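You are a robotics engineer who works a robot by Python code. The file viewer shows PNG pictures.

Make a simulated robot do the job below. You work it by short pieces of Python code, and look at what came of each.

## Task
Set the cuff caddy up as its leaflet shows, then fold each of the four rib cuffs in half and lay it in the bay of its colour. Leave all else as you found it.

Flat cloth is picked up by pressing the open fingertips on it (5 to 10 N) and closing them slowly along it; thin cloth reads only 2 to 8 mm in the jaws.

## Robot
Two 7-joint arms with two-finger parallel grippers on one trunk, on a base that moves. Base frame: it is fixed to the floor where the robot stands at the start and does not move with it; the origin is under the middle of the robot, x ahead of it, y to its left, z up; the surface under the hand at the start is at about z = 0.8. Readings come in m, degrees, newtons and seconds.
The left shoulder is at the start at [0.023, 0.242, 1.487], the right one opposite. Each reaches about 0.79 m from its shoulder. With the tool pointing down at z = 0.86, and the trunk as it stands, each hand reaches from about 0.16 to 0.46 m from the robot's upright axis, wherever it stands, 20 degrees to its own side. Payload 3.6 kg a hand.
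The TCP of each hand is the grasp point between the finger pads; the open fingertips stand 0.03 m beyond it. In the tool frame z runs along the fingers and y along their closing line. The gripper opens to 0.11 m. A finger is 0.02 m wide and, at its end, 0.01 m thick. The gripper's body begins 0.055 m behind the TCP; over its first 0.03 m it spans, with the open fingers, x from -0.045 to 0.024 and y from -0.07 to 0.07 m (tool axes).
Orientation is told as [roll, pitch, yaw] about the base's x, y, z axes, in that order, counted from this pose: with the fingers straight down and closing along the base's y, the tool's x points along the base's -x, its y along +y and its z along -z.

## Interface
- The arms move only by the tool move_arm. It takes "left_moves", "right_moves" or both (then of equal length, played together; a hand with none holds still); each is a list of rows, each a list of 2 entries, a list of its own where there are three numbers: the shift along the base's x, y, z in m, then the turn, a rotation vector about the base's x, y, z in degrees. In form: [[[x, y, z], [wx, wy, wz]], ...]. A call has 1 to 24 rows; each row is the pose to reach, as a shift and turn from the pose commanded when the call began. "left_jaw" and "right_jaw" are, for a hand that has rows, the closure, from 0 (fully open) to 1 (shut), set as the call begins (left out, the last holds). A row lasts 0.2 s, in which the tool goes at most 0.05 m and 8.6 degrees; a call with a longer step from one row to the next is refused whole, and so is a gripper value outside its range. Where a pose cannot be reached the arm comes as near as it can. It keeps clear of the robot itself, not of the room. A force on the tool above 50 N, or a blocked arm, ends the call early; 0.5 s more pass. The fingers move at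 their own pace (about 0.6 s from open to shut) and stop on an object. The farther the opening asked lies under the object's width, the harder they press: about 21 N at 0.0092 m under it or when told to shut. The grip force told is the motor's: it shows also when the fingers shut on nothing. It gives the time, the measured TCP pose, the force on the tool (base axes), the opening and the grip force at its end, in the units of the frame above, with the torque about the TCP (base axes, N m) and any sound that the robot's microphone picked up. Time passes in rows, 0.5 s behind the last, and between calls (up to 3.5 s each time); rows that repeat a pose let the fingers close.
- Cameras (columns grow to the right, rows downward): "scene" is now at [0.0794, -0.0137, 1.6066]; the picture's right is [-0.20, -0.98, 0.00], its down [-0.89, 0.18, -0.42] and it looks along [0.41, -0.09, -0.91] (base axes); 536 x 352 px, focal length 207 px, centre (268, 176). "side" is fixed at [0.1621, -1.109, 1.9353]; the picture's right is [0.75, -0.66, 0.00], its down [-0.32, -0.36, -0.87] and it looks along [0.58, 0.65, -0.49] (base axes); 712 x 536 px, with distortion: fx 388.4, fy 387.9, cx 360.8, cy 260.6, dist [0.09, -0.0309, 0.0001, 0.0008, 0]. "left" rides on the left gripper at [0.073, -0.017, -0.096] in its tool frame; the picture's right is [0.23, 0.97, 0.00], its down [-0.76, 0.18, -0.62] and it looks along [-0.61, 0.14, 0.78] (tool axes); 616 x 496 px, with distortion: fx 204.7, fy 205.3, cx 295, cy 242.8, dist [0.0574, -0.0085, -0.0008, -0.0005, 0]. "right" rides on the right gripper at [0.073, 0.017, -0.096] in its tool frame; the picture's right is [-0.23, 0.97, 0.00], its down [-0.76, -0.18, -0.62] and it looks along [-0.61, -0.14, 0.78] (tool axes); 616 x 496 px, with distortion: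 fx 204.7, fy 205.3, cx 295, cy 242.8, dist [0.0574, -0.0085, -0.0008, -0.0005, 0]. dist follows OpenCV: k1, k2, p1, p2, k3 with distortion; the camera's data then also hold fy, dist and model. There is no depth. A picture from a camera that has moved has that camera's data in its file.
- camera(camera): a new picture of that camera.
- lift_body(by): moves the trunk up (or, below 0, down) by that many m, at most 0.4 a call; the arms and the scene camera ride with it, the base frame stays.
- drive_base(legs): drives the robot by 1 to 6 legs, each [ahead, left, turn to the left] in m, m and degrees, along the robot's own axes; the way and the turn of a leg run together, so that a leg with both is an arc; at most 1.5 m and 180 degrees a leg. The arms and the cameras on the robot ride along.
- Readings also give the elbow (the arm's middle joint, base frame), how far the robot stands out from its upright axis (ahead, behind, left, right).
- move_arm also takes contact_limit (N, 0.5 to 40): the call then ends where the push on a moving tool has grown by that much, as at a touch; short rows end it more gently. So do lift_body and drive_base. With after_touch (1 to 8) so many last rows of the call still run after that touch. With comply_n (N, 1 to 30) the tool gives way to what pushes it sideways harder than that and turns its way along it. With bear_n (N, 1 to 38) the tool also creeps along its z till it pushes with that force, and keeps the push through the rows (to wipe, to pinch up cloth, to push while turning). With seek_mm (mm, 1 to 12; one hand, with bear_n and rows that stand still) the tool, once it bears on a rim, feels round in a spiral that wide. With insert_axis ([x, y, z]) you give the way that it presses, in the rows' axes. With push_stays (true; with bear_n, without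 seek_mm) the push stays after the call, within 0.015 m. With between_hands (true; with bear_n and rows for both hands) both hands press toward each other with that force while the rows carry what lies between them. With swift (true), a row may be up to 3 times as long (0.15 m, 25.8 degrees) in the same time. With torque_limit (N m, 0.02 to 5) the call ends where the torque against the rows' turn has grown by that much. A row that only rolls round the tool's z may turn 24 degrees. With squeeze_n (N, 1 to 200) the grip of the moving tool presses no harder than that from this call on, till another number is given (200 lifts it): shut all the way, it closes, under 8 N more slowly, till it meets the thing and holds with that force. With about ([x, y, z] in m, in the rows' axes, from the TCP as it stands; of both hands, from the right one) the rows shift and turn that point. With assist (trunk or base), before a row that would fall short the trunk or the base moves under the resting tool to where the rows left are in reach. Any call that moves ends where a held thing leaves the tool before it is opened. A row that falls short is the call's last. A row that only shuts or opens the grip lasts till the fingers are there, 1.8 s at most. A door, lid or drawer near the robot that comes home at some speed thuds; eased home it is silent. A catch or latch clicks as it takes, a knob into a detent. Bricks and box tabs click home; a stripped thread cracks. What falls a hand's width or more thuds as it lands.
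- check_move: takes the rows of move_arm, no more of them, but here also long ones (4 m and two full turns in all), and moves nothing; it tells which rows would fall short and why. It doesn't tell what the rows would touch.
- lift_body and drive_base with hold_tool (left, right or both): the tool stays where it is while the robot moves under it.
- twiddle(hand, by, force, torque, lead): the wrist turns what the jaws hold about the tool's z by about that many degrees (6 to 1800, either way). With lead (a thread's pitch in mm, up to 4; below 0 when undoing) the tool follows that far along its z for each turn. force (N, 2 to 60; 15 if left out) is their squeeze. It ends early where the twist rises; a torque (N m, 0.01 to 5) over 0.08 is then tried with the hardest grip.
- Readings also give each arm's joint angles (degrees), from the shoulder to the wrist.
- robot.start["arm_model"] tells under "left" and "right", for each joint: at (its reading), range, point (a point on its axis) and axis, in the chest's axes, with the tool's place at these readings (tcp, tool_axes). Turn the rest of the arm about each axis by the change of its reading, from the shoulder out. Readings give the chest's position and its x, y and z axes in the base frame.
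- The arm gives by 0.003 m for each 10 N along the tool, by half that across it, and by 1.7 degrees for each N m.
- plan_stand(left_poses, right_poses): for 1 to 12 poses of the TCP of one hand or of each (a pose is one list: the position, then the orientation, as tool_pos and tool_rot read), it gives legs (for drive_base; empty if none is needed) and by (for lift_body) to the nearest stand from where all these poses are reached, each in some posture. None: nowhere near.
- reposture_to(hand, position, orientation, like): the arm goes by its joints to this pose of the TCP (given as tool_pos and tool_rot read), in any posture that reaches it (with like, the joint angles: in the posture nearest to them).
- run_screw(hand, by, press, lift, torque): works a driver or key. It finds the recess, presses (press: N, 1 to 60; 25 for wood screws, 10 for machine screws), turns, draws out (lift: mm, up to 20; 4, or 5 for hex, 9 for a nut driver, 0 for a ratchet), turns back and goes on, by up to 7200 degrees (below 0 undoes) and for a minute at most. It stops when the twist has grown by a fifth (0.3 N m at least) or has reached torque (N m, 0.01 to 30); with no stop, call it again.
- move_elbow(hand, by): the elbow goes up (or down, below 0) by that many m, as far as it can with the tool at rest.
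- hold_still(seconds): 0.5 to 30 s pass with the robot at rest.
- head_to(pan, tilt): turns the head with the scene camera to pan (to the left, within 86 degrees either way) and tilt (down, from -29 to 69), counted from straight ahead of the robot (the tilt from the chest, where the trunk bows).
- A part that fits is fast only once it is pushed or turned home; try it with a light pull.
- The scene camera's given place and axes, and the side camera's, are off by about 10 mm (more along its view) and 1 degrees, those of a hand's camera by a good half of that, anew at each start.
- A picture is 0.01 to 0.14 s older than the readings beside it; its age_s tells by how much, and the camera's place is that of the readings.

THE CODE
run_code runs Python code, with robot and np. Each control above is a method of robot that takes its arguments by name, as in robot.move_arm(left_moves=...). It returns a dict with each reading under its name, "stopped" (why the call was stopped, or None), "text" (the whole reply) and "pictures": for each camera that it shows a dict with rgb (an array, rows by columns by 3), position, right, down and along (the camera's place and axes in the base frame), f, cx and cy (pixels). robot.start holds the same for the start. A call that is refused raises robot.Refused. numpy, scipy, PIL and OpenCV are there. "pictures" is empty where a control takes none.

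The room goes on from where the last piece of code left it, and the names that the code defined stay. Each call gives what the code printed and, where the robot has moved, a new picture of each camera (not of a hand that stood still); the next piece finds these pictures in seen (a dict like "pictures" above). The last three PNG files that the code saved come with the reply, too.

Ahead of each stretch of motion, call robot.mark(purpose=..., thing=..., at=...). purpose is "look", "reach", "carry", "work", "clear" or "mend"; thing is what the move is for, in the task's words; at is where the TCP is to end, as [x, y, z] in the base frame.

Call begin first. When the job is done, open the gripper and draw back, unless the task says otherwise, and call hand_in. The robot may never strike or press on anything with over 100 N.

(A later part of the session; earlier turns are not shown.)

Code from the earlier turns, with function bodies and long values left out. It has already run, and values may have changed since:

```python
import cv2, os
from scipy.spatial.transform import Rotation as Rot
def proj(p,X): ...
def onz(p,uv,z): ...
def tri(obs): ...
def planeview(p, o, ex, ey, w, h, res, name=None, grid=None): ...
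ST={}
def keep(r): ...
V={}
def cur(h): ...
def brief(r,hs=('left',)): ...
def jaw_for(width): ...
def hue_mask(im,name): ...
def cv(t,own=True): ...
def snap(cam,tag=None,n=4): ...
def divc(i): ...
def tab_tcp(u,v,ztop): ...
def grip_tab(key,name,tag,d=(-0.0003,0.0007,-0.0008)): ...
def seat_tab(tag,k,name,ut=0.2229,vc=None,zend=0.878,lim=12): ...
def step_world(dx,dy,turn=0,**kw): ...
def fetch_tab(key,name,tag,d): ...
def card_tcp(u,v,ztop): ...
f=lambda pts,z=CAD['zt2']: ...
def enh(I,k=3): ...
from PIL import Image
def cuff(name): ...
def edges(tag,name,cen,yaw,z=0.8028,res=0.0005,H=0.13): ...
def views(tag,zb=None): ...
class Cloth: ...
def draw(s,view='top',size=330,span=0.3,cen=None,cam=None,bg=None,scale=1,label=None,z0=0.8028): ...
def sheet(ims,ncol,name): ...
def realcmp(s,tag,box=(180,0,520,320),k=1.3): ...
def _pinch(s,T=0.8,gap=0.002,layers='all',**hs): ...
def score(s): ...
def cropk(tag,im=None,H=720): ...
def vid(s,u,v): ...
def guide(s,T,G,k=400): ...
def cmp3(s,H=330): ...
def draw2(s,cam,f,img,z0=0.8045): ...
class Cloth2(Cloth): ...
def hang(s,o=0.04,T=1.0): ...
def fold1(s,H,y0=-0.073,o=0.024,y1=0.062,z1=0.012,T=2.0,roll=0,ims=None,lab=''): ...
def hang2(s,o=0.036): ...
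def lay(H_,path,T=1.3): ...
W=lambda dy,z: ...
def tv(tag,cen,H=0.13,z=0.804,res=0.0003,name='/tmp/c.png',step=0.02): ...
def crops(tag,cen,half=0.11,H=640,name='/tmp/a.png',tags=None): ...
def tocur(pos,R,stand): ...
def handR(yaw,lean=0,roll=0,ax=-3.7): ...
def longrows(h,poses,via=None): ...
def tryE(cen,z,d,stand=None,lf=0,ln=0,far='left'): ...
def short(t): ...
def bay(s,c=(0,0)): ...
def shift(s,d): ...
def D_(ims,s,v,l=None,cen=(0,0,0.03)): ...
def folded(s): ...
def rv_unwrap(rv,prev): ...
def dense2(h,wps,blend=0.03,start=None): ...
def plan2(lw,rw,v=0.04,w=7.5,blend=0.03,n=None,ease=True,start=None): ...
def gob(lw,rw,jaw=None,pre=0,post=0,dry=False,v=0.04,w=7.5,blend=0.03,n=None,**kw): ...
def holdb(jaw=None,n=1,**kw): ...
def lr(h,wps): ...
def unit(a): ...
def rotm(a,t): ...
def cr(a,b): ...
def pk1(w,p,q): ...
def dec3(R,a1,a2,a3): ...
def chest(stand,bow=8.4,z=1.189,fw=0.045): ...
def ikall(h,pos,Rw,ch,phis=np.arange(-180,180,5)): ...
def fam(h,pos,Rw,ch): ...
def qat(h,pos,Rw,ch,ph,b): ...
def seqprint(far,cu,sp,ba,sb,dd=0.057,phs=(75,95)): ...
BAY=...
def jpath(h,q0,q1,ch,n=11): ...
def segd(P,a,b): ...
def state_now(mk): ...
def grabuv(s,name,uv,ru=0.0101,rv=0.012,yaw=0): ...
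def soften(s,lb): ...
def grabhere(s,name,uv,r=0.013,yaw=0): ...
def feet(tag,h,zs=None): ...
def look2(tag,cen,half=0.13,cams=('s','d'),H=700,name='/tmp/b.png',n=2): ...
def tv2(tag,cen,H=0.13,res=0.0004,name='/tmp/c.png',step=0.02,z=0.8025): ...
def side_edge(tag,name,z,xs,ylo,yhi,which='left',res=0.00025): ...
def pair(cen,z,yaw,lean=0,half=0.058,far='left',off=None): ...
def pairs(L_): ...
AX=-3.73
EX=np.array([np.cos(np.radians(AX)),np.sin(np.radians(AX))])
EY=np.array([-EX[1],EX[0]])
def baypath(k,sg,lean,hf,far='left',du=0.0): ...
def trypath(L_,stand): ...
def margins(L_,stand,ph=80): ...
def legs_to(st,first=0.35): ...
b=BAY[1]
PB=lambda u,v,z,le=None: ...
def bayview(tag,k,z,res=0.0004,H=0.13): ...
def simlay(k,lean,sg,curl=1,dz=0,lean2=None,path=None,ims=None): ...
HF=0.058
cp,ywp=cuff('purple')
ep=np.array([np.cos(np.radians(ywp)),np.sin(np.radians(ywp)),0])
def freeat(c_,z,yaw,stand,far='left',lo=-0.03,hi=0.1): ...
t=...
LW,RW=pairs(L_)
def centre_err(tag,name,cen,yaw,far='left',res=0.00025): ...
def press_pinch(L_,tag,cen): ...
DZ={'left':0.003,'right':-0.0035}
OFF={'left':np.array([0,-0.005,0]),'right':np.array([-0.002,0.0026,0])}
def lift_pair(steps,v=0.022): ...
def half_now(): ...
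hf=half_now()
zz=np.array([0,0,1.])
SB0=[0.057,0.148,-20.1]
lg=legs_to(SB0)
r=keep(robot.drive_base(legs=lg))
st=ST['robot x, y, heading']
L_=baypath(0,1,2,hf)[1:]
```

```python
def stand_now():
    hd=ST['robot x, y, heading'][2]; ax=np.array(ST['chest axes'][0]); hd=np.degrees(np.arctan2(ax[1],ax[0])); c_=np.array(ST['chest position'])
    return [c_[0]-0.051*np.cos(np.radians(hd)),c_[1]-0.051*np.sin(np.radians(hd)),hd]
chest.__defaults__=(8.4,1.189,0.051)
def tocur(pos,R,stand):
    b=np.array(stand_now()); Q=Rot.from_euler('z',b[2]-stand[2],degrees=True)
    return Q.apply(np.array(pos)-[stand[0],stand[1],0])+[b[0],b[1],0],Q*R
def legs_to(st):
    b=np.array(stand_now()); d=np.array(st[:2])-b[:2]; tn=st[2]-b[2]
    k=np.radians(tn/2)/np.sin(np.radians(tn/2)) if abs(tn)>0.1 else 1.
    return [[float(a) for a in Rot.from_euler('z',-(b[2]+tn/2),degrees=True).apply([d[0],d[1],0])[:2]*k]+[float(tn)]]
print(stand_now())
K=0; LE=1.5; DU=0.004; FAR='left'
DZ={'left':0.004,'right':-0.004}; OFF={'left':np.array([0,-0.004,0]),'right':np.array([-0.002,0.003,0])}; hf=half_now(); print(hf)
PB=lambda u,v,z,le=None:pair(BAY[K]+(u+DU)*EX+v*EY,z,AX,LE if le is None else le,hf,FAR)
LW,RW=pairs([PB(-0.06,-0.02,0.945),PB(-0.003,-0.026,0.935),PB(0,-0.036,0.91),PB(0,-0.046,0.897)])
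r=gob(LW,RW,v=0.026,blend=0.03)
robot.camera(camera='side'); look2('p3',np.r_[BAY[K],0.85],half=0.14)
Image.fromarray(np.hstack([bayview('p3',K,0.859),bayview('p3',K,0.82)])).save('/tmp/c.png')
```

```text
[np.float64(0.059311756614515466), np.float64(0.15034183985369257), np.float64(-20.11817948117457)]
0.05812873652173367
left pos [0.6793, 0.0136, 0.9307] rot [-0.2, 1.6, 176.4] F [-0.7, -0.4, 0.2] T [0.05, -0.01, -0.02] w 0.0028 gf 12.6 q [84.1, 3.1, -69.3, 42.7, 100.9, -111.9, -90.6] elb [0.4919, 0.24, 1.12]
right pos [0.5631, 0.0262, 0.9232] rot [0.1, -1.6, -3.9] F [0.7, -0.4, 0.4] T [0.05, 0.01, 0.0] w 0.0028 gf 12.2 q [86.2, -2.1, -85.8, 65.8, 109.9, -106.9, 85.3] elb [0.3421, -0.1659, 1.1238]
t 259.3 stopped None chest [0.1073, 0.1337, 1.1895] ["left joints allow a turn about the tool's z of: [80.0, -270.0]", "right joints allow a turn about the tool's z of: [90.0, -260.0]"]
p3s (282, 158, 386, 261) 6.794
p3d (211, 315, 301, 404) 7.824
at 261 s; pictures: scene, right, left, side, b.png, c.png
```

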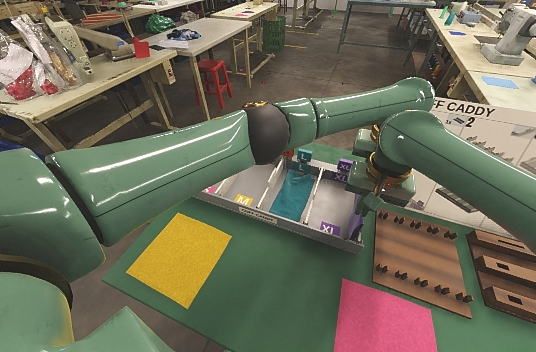

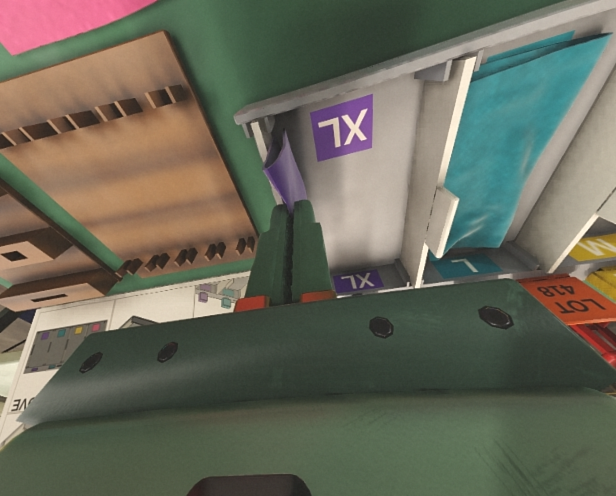

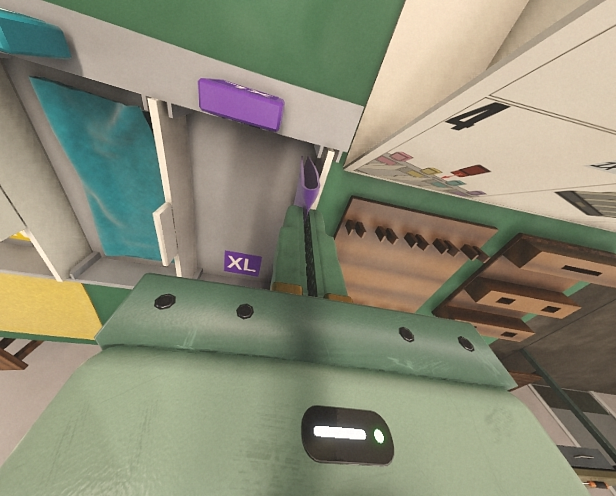

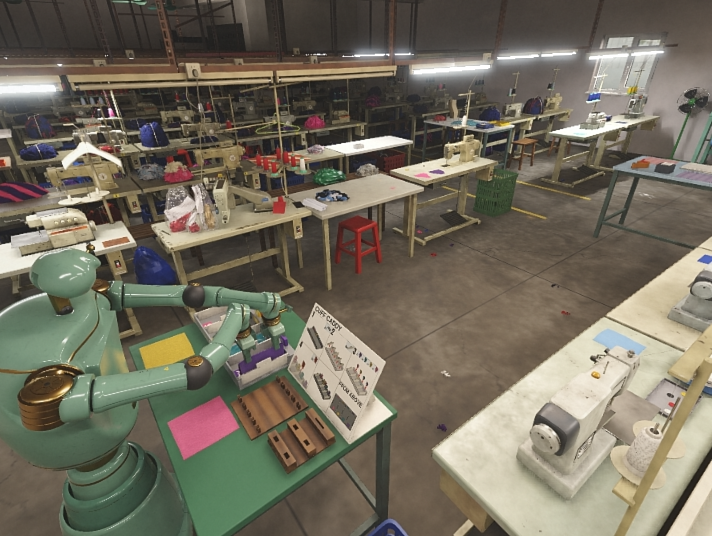

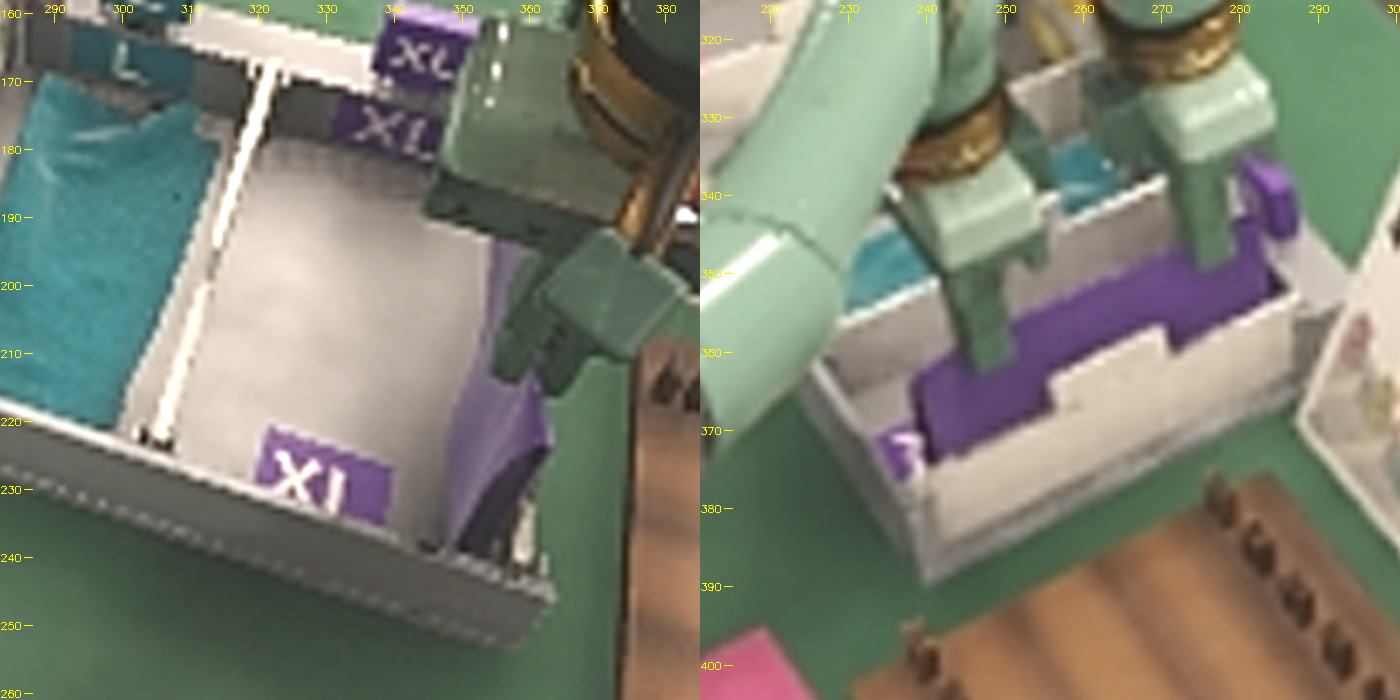

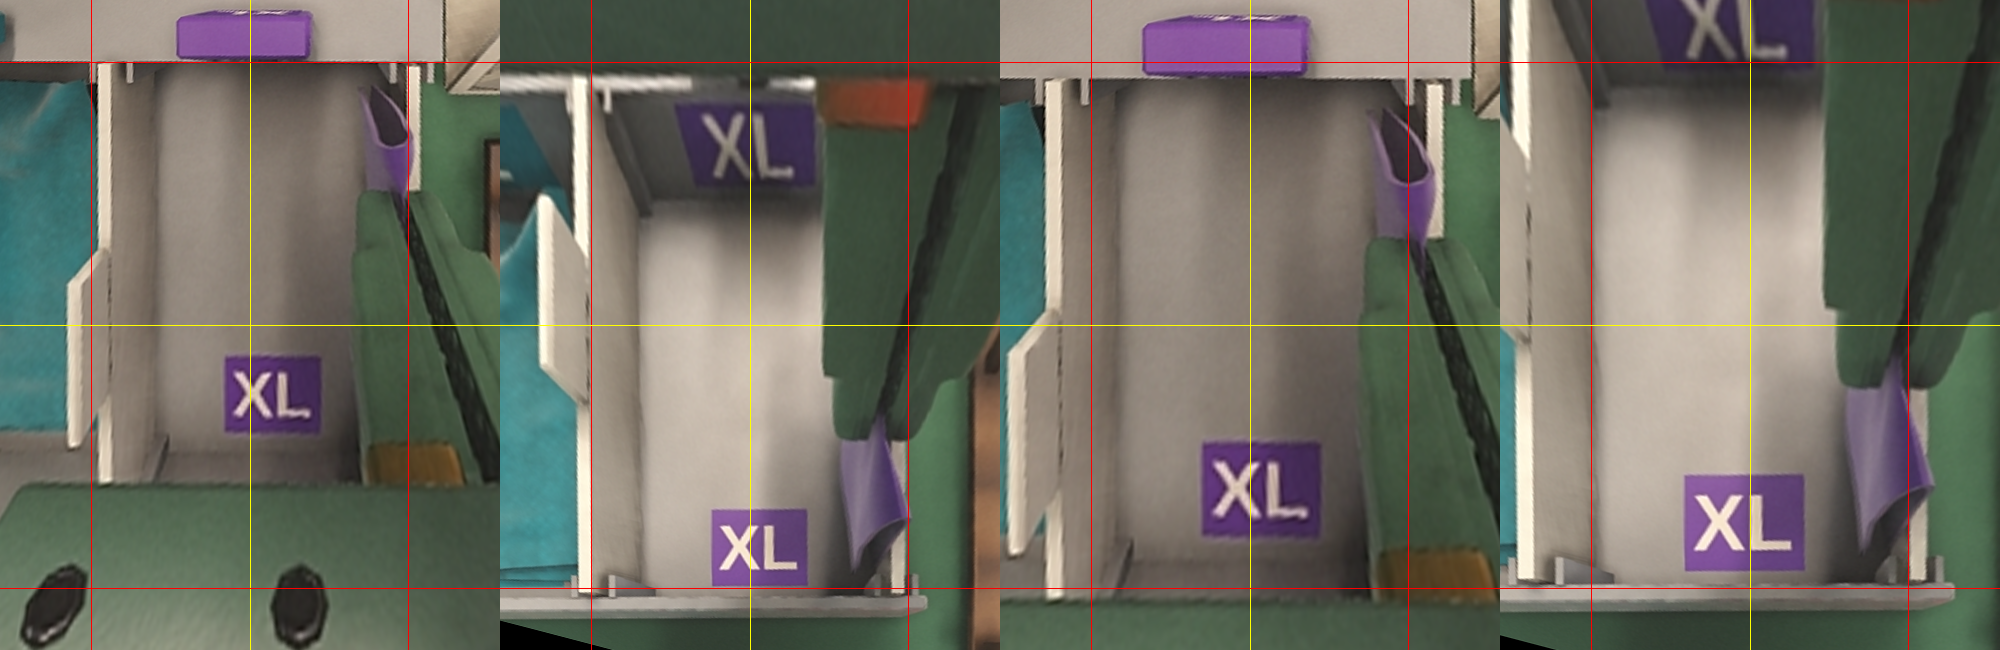

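```python
def sweep(sg=1):
    LW,RW=pairs([PB(0,-0.044*sg,0.891),PB(0,-0.034*sg,0.885),PB(0,-0.010*sg,0.862),PB(0,0.014*sg,0.836),PB(0,0.022*sg,0.823)])
    return gob(LW,RW,v=0.012,blend=0.01)
def letgo(sg=1):
    LW,RW=pairs([PB(0,0.031*sg,0.824),PB(0,0.033*sg,0.838),PB(0,0.033*sg,0.865),PB(-0.01,0.02*sg,0.912,5)])
    return gob(LW,RW,jaw=jaw_for(0.013),pre=2,v=0.013,blend=0.006)
r=sweep(); assert r['stopped'] is None and max(abs(r['left_force'][2]),abs(r['right_force'][2]))<3
snap('left','p4',n=1); snap('right','p4r',n=1); A=bayview('p4',K,0.816)
robot.mark(purpose='clear',thing='purple rib cuff',at=[float(BAY[K][0]),float(BAY[K][1])+0.02,0.945])
r=letgo()
look2('p5',np.r_[BAY[K],0.83],half=0.14)
Image.fromarray(np.hstack([A,bayview('p5',K,0.816)])).save('/tmp/c.png')
```

```text
left pos [0.684, 0.083, 0.8572] rot [-0.1, 1.7, 176.5] F [0.0, -0.3, 0.4] T [0.04, 0.05, -0.01] w 0.0028 gf 13.0 q [74.6, 15.0, -69.3, 54.7, 95.0, -104.9, -94.3] elb [0.4961, 0.307, 1.0719]
right pos [0.5677, 0.0957, 0.8488] rot [0.1, -1.5, -3.3] F [0.3, -0.4, 0.3] T [0.05, 0.0, 0.0] w 0.0028 gf 13.2 q [78.1, -16.9, -88.2, 46.3, 99.2, -97.3, 77.1] elb [0.339, -0.082, 1.0879]
t 263.6 stopped None chest [0.1074, 0.1341, 1.1895] ["left joints allow a turn about the tool's z of: [70.0, -270.0]", "right joints allow a turn about the tool's z of: [100.0, -250.0]"]
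left pos [0.6717, 0.0821, 0.9458] rot [0.2, 5.3, 176.0] F [0.1, -0.4, -0.3] T [0.06, 0.01, -0.01] w 0.0127 gf 0.1 q [81.0, 20.7, -69.3, 70.6, 104.2, -116.6, -79.8] elb [0.51, 0.3339, 1.1071]
right pos [0.5555, 0.0943, 0.9376] rot [-0.3, -4.8, -3.9] F [0.7, -0.1, 0.1] T [0.02, 0.09, -0.01] w 0.0127 gf 0.0 q [86.8, -10.3, -85.6, 65.0, 107.1, -107.6, 92.9] elb [0.3489, -0.1218, 1.1289]
t 266.5 stopped None chest [0.1072, 0.134, 1.1895] ["left joints allow a turn about the tool's z of: [90.0, -260.0]", "right joints allow a turn about the tool's z of: [80.0, -260.0]"]
p5s (281, 163, 383, 265) 6.87
p5d (212, 319, 301, 408) 7.871
at 266 s; pictures: scene, right, left, side, b.png, c.png
```

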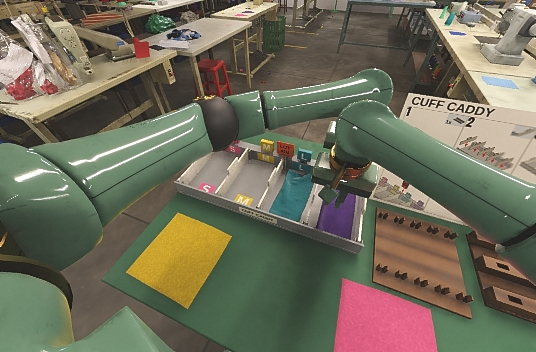

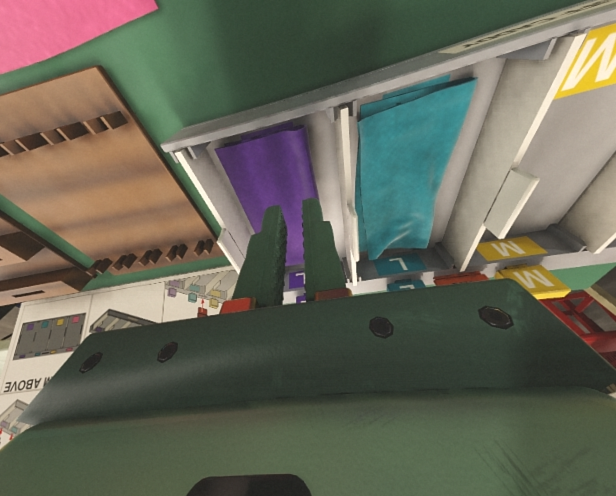

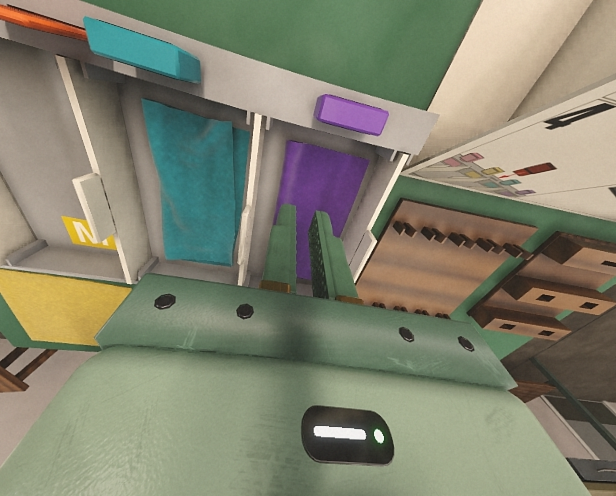

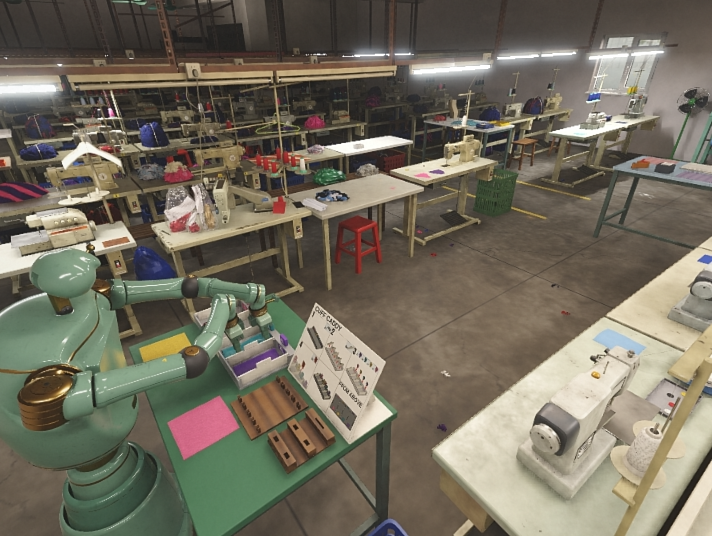

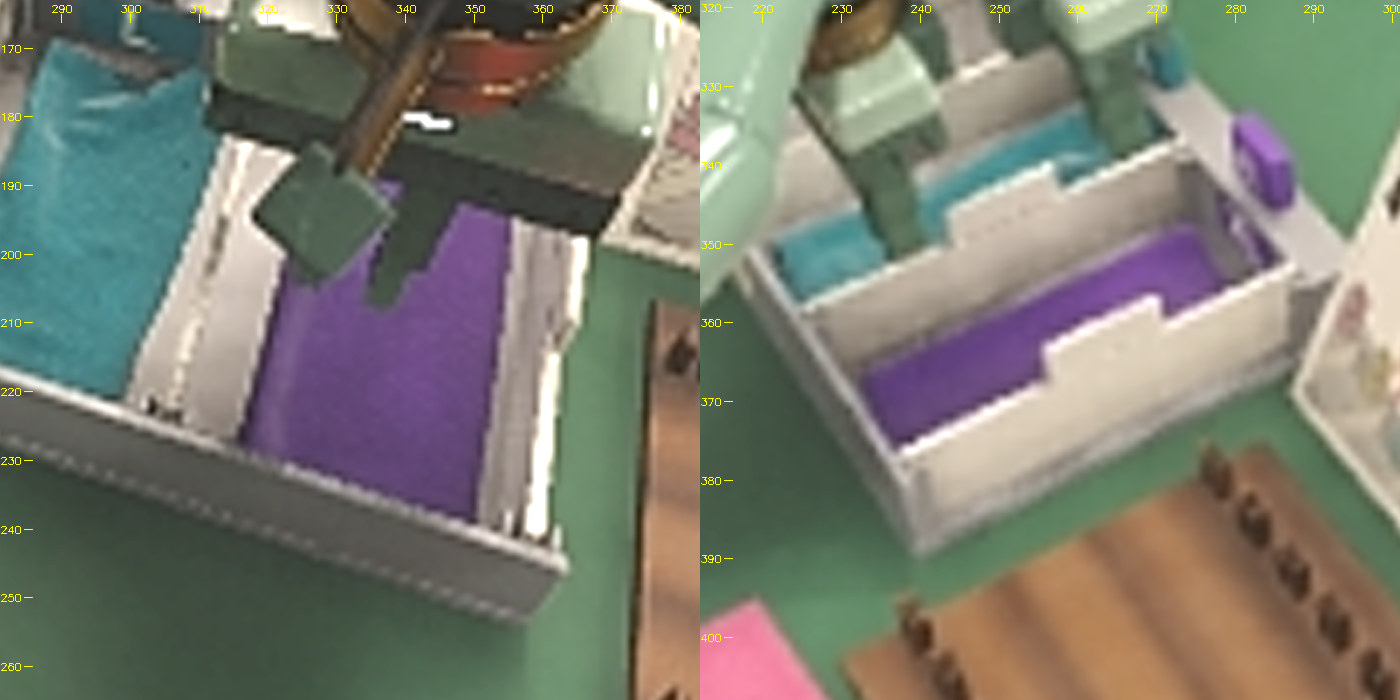

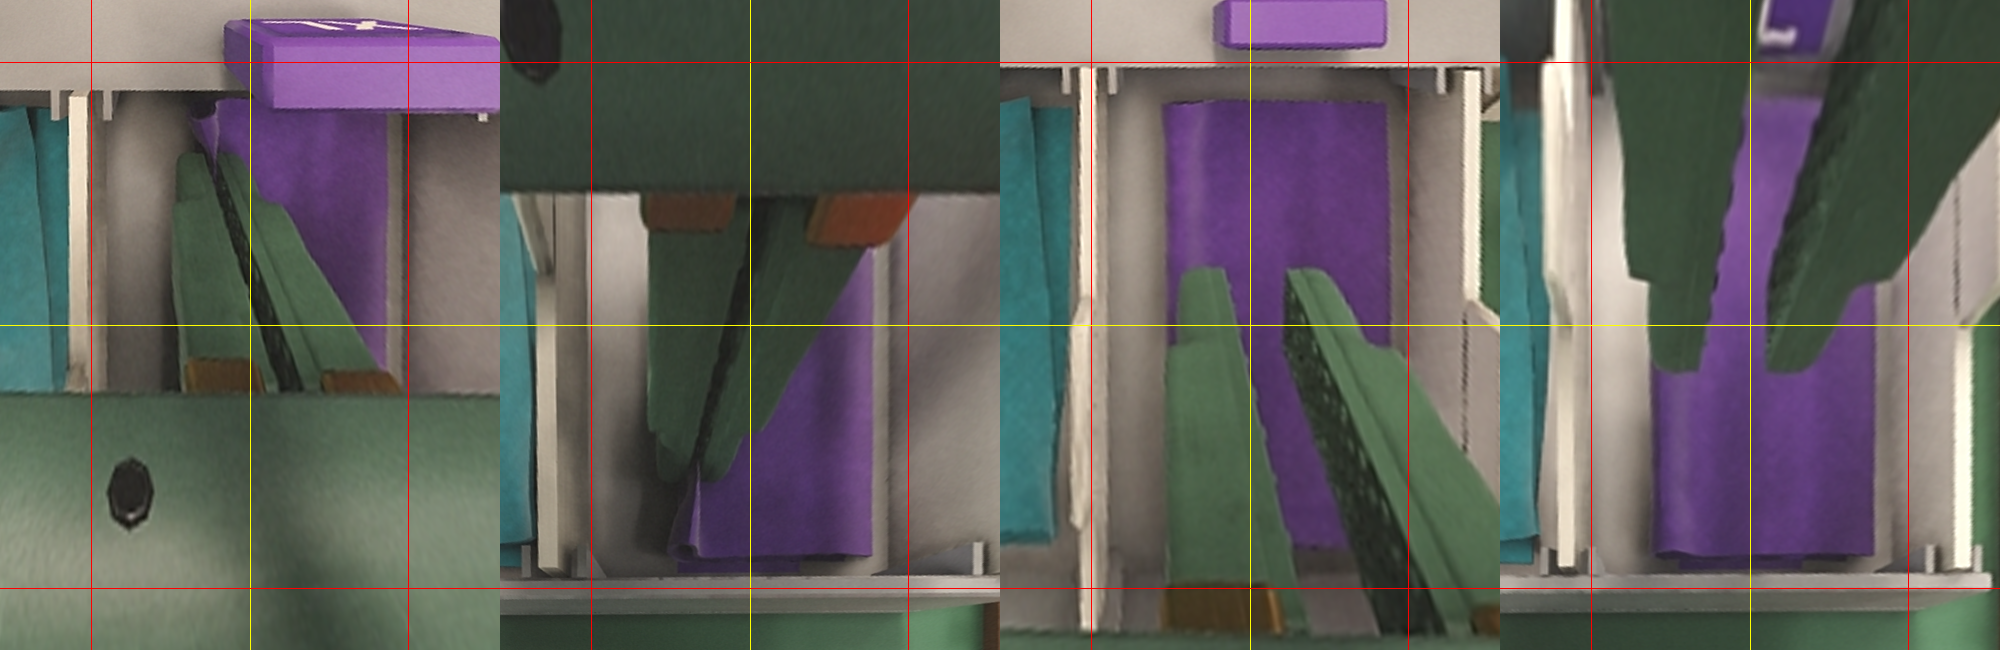

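```python
snap('left','p5',n=8); snap('right','p5r',n=8); snap('scene','p5s',n=10)
crops('p5',np.r_[BAY[1]+0.06*EX,0.82],half=0.06,tags=('p5','p5r','p5s'),name='/tmp/b.png')
crops('p5',np.r_[BAY[1]-0.06*EX,0.82],half=0.06,tags=('p5','p5r','p5s'),name='/tmp/a.png')
```

```text
p5 (97, 50, 256, 209) 4.029
p5r (354, 185, 442, 272) 7.275
p5s (278, 162, 314, 198) 17.726
p5 (145, 195, 230, 281) 7.463
p5r (327, 17, 517, 207) 3.363
p5s (263, 189, 306, 232) 14.881
at 266 s; pictures: b.png, a.png
```

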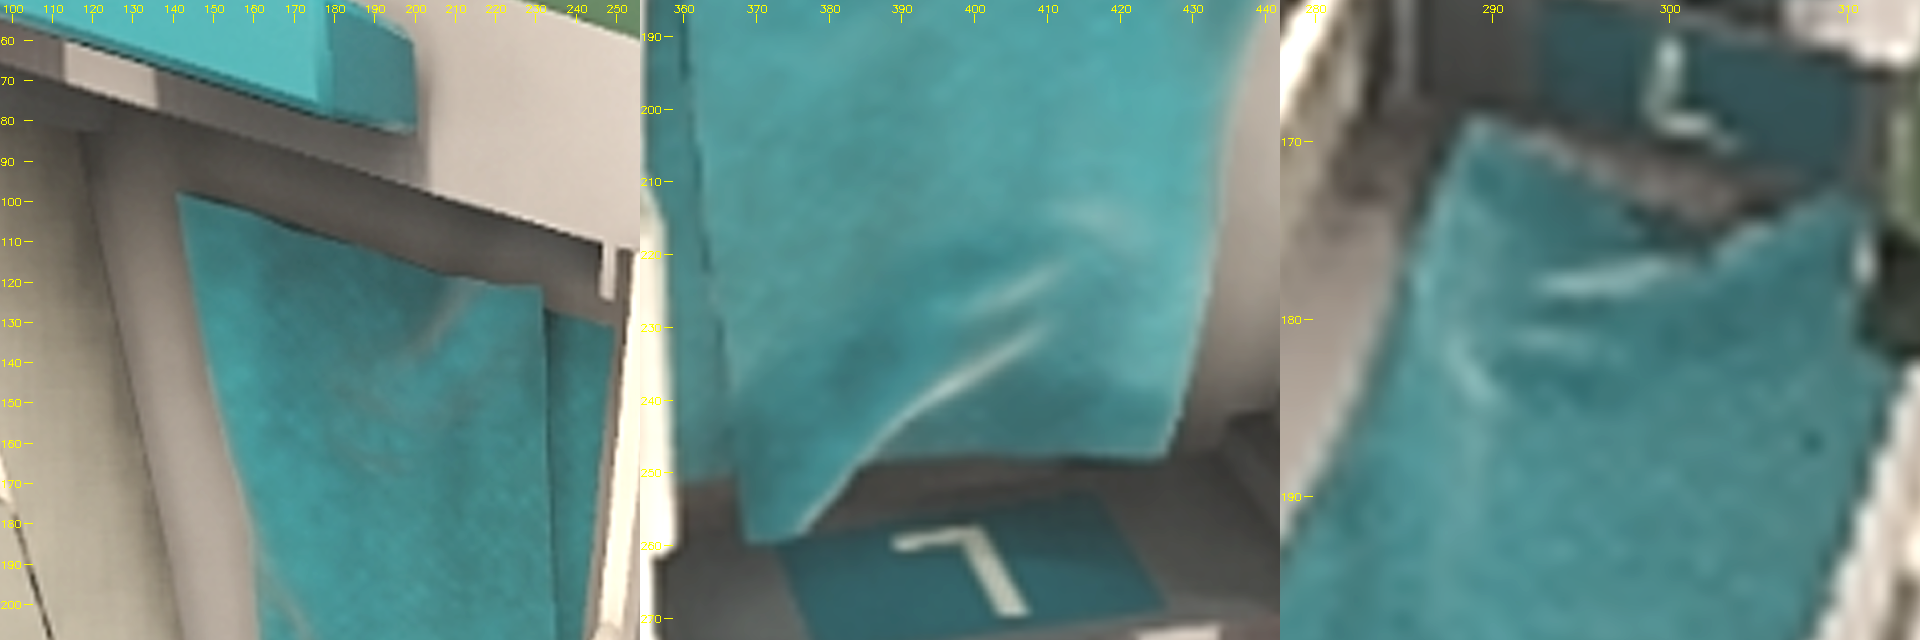

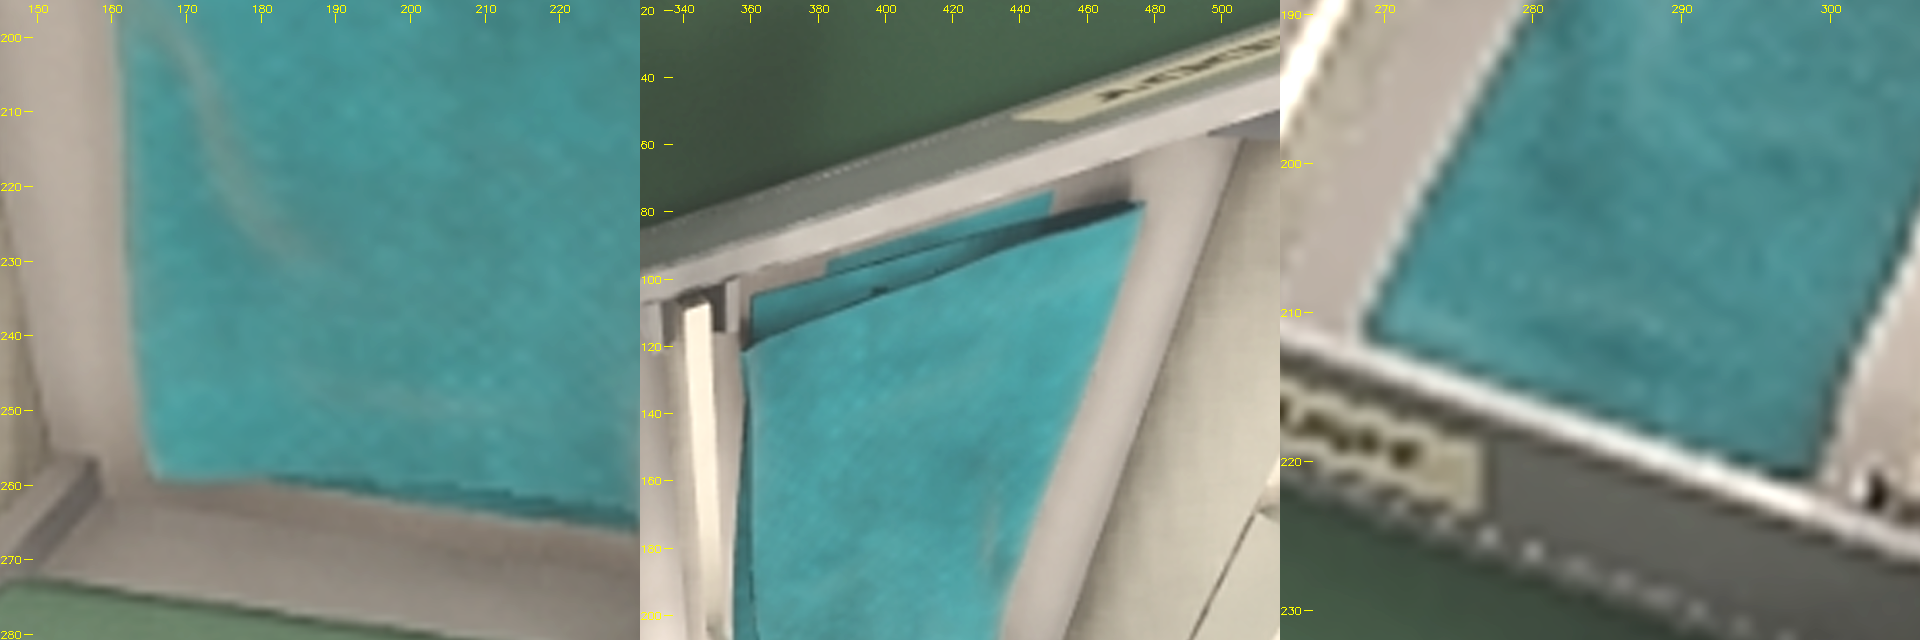

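```python
def shiftcam(tag,h):
    p=dict(cv(tag,False)); p['position']=p['position']-OFF[h]-[0,0,DZ[h]]; return p
CL,CR,CS=shiftcam('p5','left'),shiftcam('p5r','right'),cv('p5s',False)
for nm,ob in {'top far corner':[(CL,(231.5,121)),(CR,(368.5,259.5))],'fold far':[(CL,(141,97.5)),(CR,(426.5,248))],'fold near':[(CL,(165.5,259.5)),(CR,(477,77))],'top far corner s':[(CL,(231.5,121)),(CS,(309.3,172.5))],'fold far s':[(CL,(141,97.5)),(CS,(288.5,168.5))]}.items():
    X,e=tri([(a,np.array(b,float)) for a,b in ob]); print(nm,np.round(X,4),np.round([(X[:2]-BAY[1])@EX,(X[:2]-BAY[1])@EY],4),[v.tolist() for v in e])
def bayL(k,sg,lean,far):
    P=lambda u,v,z:pair(BAY[k]+u*EX+sg*v*EY,z,AX,lean,HF,far)
    return [P(-0.06,-0.02,0.945),P(0,-0.046,0.897),P(0,-0.01,0.862),P(0,0.022,0.823),P(0,0.033,0.824),P(0,0.033,0.865)]
def worst(L_,stand):
    dm=0;q2=99
    for h in ('left','right'):
        for p in L_:
            d,o=ikall(h,p[h][0],p[h][1],chest(stand),[80]); o=[x for x in o if x[1]==-1]; dm=max(dm,d); q2=min(q2,o[0][2][1] if o else -99)
    return dm,q2
for k in (2,3):
  for far in ('right','left'):
    res=[]
    for by in np.arange(0.16,0.56,0.02):
        bx=min(0.235+0.063*by-0.185,0.28-np.sqrt(max(0.305**2-max(0.52-by,0)**2,0)))
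        for hd in (range(6,42,3) if far=='right' else range(-26,-4,3)):
            for sg in (1,-1):
                dm,q2=worst(bayL(k,sg,2,far)[1:5:3],[bx,by,hd]); res.append((round(dm+max(0,-17-q2)*0.004,3),round(dm,3),round(q2),round(bx,3),round(by,2),hd,sg))
    res.sort(); print(k,far,[tuple(float(v) for v in r_) for r_ in res[:5]])
```

```text
top far corner [0.7211 0.1505 0.8292] [ 0.0927 -0.0367] [[-0.9, -0.2], [-0.6, 0.0]]
fold far [0.7238 0.225  0.8258] [0.0905 0.0378] [[-2.6, -0.4], [-1.5, -0.2]]
fold near [0.5443 0.2396 0.8198] [-0.0895  0.0407] [[-0.8, 0.2], [-1.6, 0.4]]
top far corner s [0.7217 0.1547 0.828 ] [ 0.093  -0.0324] [[-5.6, -2.1], [1.3, 0.7]]
fold far s [0.7241 0.2265 0.8231] [0.0908 0.0393] [[-2.7, -1.2], [0.4, 0.4]]
2 right [(0.582, 0.582, -17.0, 0.068, 0.28, 15.0, -1.0), (0.584, 0.584, -15.0, 0.069, 0.3, 12.0, -1.0), (0.587, 0.58, -19.0, 0.066, 0.26, 18.0, -1.0), (0.589, 0.588, -17.0, 0.068, 0.28, 15.0, 1.0), (0.59, 0.59, -16.0, 0.069, 0.3, 12.0, 1.0)]
2 left [(0.591, 0.582, -19.0, 0.069, 0.3, -8.0, 1.0), (0.594, 0.587, -19.0, 0.068, 0.28, -5.0, 1.0), (0.595, 0.595, -14.0, 0.069, 0.3, -5.0, 1.0), (0.601, 0.589, -20.0, 0.069, 0.3, -8.0, -1.0), (0.602, 0.602, -14.0, 0.069, 0.3, -5.0, -1.0)]
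3 right [(0.618, 0.601, -21.0, 0.069, 0.3, 27.0, 1.0), (0.619, 0.596, -23.0, 0.069, 0.3, 27.0, -1.0), (0.923, 0.595, -99.0, 0.069, 0.3, 30.0, 1.0), (0.927, 0.599, -99.0, 0.068, 0.28, 30.0, -1.0), (0.93, 0.602, -99.0, 0.068, 0.28, 30.0, 1.0)]
3 left [(0.974, 0.646, -99.0, 0.009, 0.38, -5.0, -1.0), (0.975, 0.647, -99.0, 0.02, 0.36, -5.0, -1.0), (0.977, 0.649, -99.0, 0.009, 0.38, -5.0, 1.0), (0.977, 0.649, -99.0, 0.034, 0.34, -5.0, -1.0), (0.977, 0.649, -99.0, 0.05, 0.32, -5.0, -1.0)]
at 266 s; pictures: none, as the robot has not moved
```

```python
ims=[]
for tg,box in (('t8r',(280,0,560,260)),('t16r',(200,0,560,200)),('t9',(0,0,280,260))):
    ims.append(np.array(Image.fromarray(np.clip((V[tg]['rgb']/255.)**0.7*280,0,255).astype(np.uint8)).crop(box).resize((int((box[2]-box[0])*600/(box[3]-box[1])),600),Image.LANCZOS)))
Image.fromarray(np.hstack(ims)).save('/tmp/a.png')
snap('side','p5d',n=8); snap('scene','p5s',n=8)
A=Image.fromarray(np.clip((V['p5d']['rgb']/255.)**0.7*280,0,255).astype(np.uint8)).crop((20,310,260,536)).resize((960,904),Image.LANCZOS)
B=Image.fromarray(np.clip((V['t17d']['rgb']/255.)**0.7*280,0,255).astype(np.uint8)).crop((60,310,260,536)).resize((800,904),Image.LANCZOS)
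Image.fromarray(np.hstack([np.array(A),np.array(B)])).save('/tmp/b.png')
print('table front-left corner',onz(cv('p5s',False),np.array([102.5,279.]),0.80),onz(cv('t21s',False),np.array([148,297.]),0.80),'front-right',onz(cv('t8r',False),np.array([338,127.]),0.797))
print([k for k in V if V[k].get('cam')=='scene'][:30])
```

```text
table front-left corner [[0.2713 0.5522 0.8   ]] [[0.2685 0.5524 0.8   ]] front-right [[ 0.2061 -0.4194  0.797 ]]
['scene0', 's1', 's2', 's3', 's15', 's16', 's17', 's20', 's21', 's_ctx', 't1s', 't2s', 't3s', 't4s', 't5s', 't6s', 't7s', 't8s', 't9s', 't10s', 't11s', 't14s', 't15s', 't16s', 't17s', 't18s', 't19s', 't20s', 't21s', 't22s']
at 266 s; pictures: b.png
```

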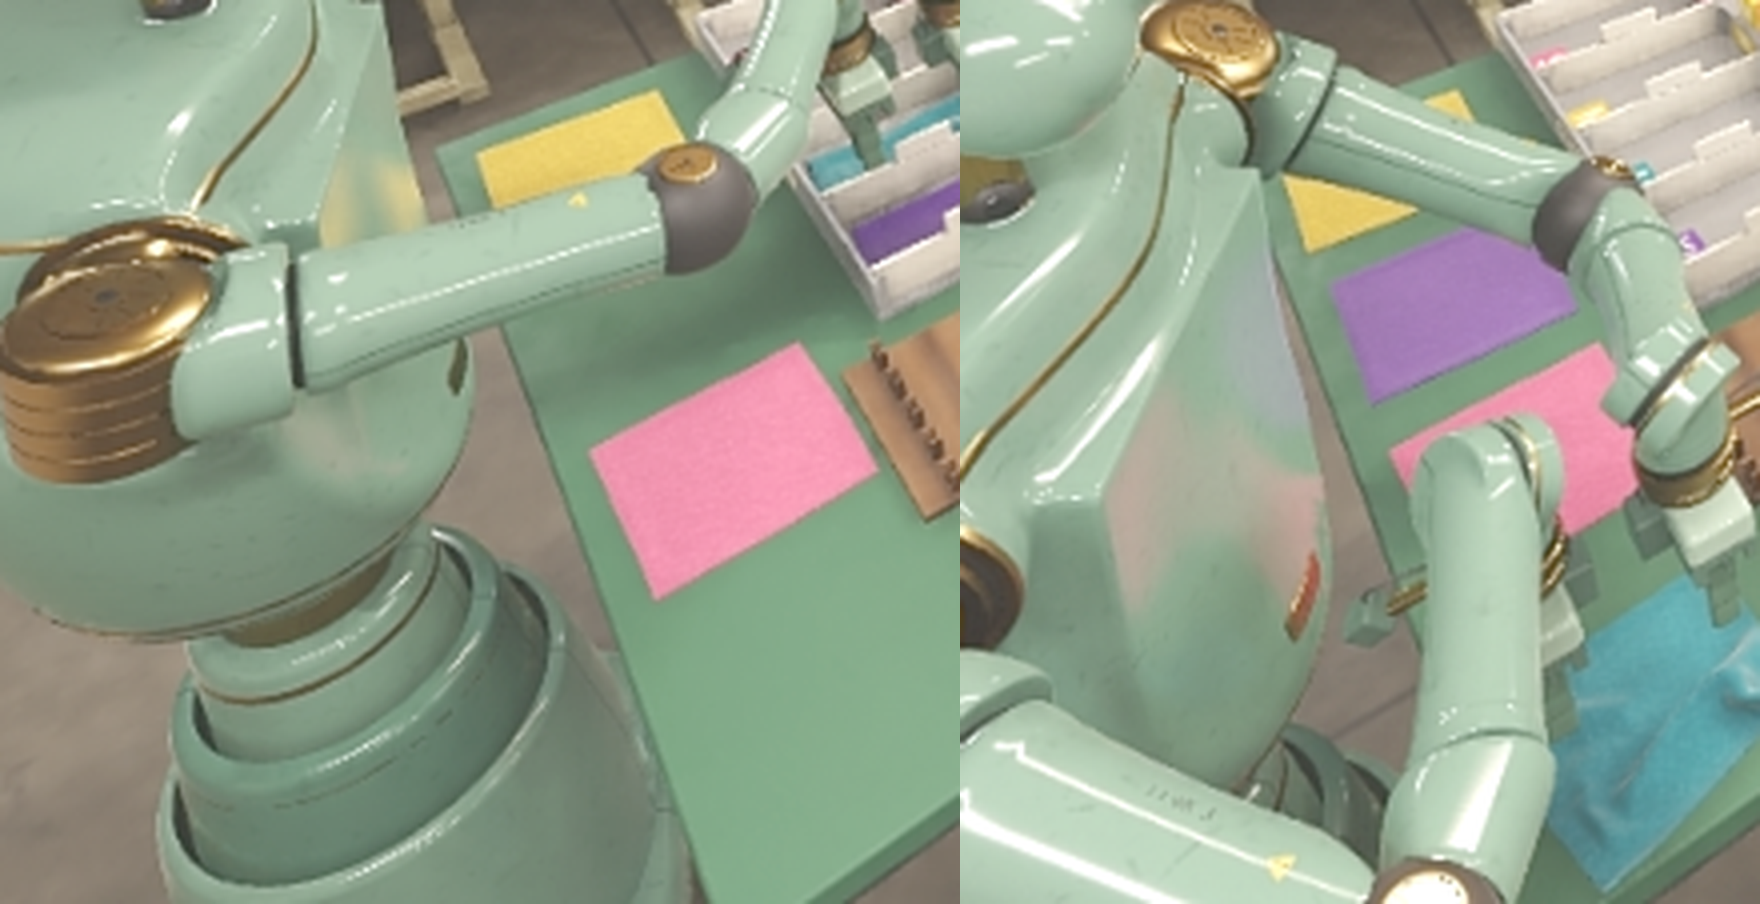

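```python
def ring(c_,r_,z): a=np.linspace(0,2*np.pi,90); return np.c_[c_[0]+r_*np.cos(a),c_[1]+r_*np.sin(a),np.full(90,z)]
def ov(tag,box,k,curves,name=None):
    p=cv(tag,False); im=np.clip((V[tag]['rgb']/255.)**0.7*280,0,255).astype(np.uint8); M=np.array([[k,0,-box[0]*k],[0,k,-box[1]*k]],float)
    im=cv2.warpAffine(im,M,(int((box[2]-box[0])*k),int((box[3]-box[1])*k)),flags=cv2.INTER_CUBIC)
    for C_,col in curves:
        ok=(C_-p['position'])@np.array(p['along'])>0.25*np.linalg.norm(C_-p['position'],axis=1); u=(proj(p,C_[ok])-box[:2])*k
        for q_ in u: cv2.circle(im,(int(q_[0]),int(q_[1])),1,col,-1)
    return im
vl=lambda x,y:np.c_[np.full(60,x),np.full(60,y),np.linspace(0,0.78,60)]
b0=(0.04,-0.076); cs_=[(ring(b0,0.28,0.08),(255,0,0)),(ring(b0,0.25,0.2),(255,255,0)),(vl(0.226,-0.40),(0,0,255)),(vl(0.226,-0.37),(255,0,255)),(vl(0.256,-0.40),(0,255,255))]
A=ov('t8r',(280,0,560,260),3.3,cs_); B=ov('t16r',(200,0,480,260),3.3,cs_)
Image.fromarray(np.hstack([A,B])).save('/tmp/a.png')
sn=stand_now(); cs_=[(ring(sn,0.15,0.8),(255,0,0)),(ring(sn,0.15,0.68),(255,255,0)),(ring(sn,0.28,0.08),(0,0,255)),(ring(sn,0.15,0.58),(255,0,255))]
Image.fromarray(ov('p5d',(20,330,260,536),4,cs_)).save('/tmp/b.png')
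```

```text
Traceback (most recent call last):
  File "code150", line 11, in <module>
    A=ov('t8r',(280,0,560,260),3.3,cs_); B=ov('t16r',(200,0,480,260),3.3,cs_)
  File "code150", line 7, in ov
    for q_ in u: cv2.circle(im,(int(q_[0]),int(q_[1])),1,col,-1)
                                ~~~^^^^^^^
ValueError: cannot convert float NaN to integer
at 266 s; pictures: none, as the robot has not moved
```

```python
def ov(tag,box,k,curves):
    p=cv(tag,False); im=np.clip((V[tag]['rgb']/255.)**0.7*280,0,255).astype(np.uint8); M=np.array([[k,0,-box[0]*k],[0,k,-box[1]*k]],float)
    im=cv2.warpAffine(im,M,(int((box[2]-box[0])*k),int((box[3]-box[1])*k)),flags=cv2.INTER_CUBIC)
    for C_,col in curves:
        for q_ in (proj(p,C_)-box[:2])*k:
            if np.isfinite(q_).all() and np.abs(q_).max()<5000: cv2.circle(im,(int(q_[0]),int(q_[1])),1,col,-1)
    return im
cs_=[(ring(b0,0.28,0.08),(255,0,0)),(ring(b0,0.25,0.2),(255,255,0)),(vl(0.226,-0.40),(0,0,255)),(vl(0.226,-0.37),(255,0,255)),(vl(0.256,-0.40),(0,255,255))]
A=ov('t8r',(280,0,560,260),3.3,cs_); B=ov('t16r',(200,0,480,260),3.3,cs_)
Image.fromarray(np.hstack([A,B])).save('/tmp/a.png')
sn=stand_now(); cs_=[(ring(sn,0.15,0.8),(255,0,0)),(ring(sn,0.15,0.68),(255,255,0)),(ring(sn,0.28,0.08),(0,0,255)),(ring(sn,0.15,0.58),(255,0,255))]
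Image.fromarray(ov('p5d',(20,330,260,536),4,cs_)).save('/tmp/b.png')
```

```text
at 266 s; pictures: a.png, b.png
```

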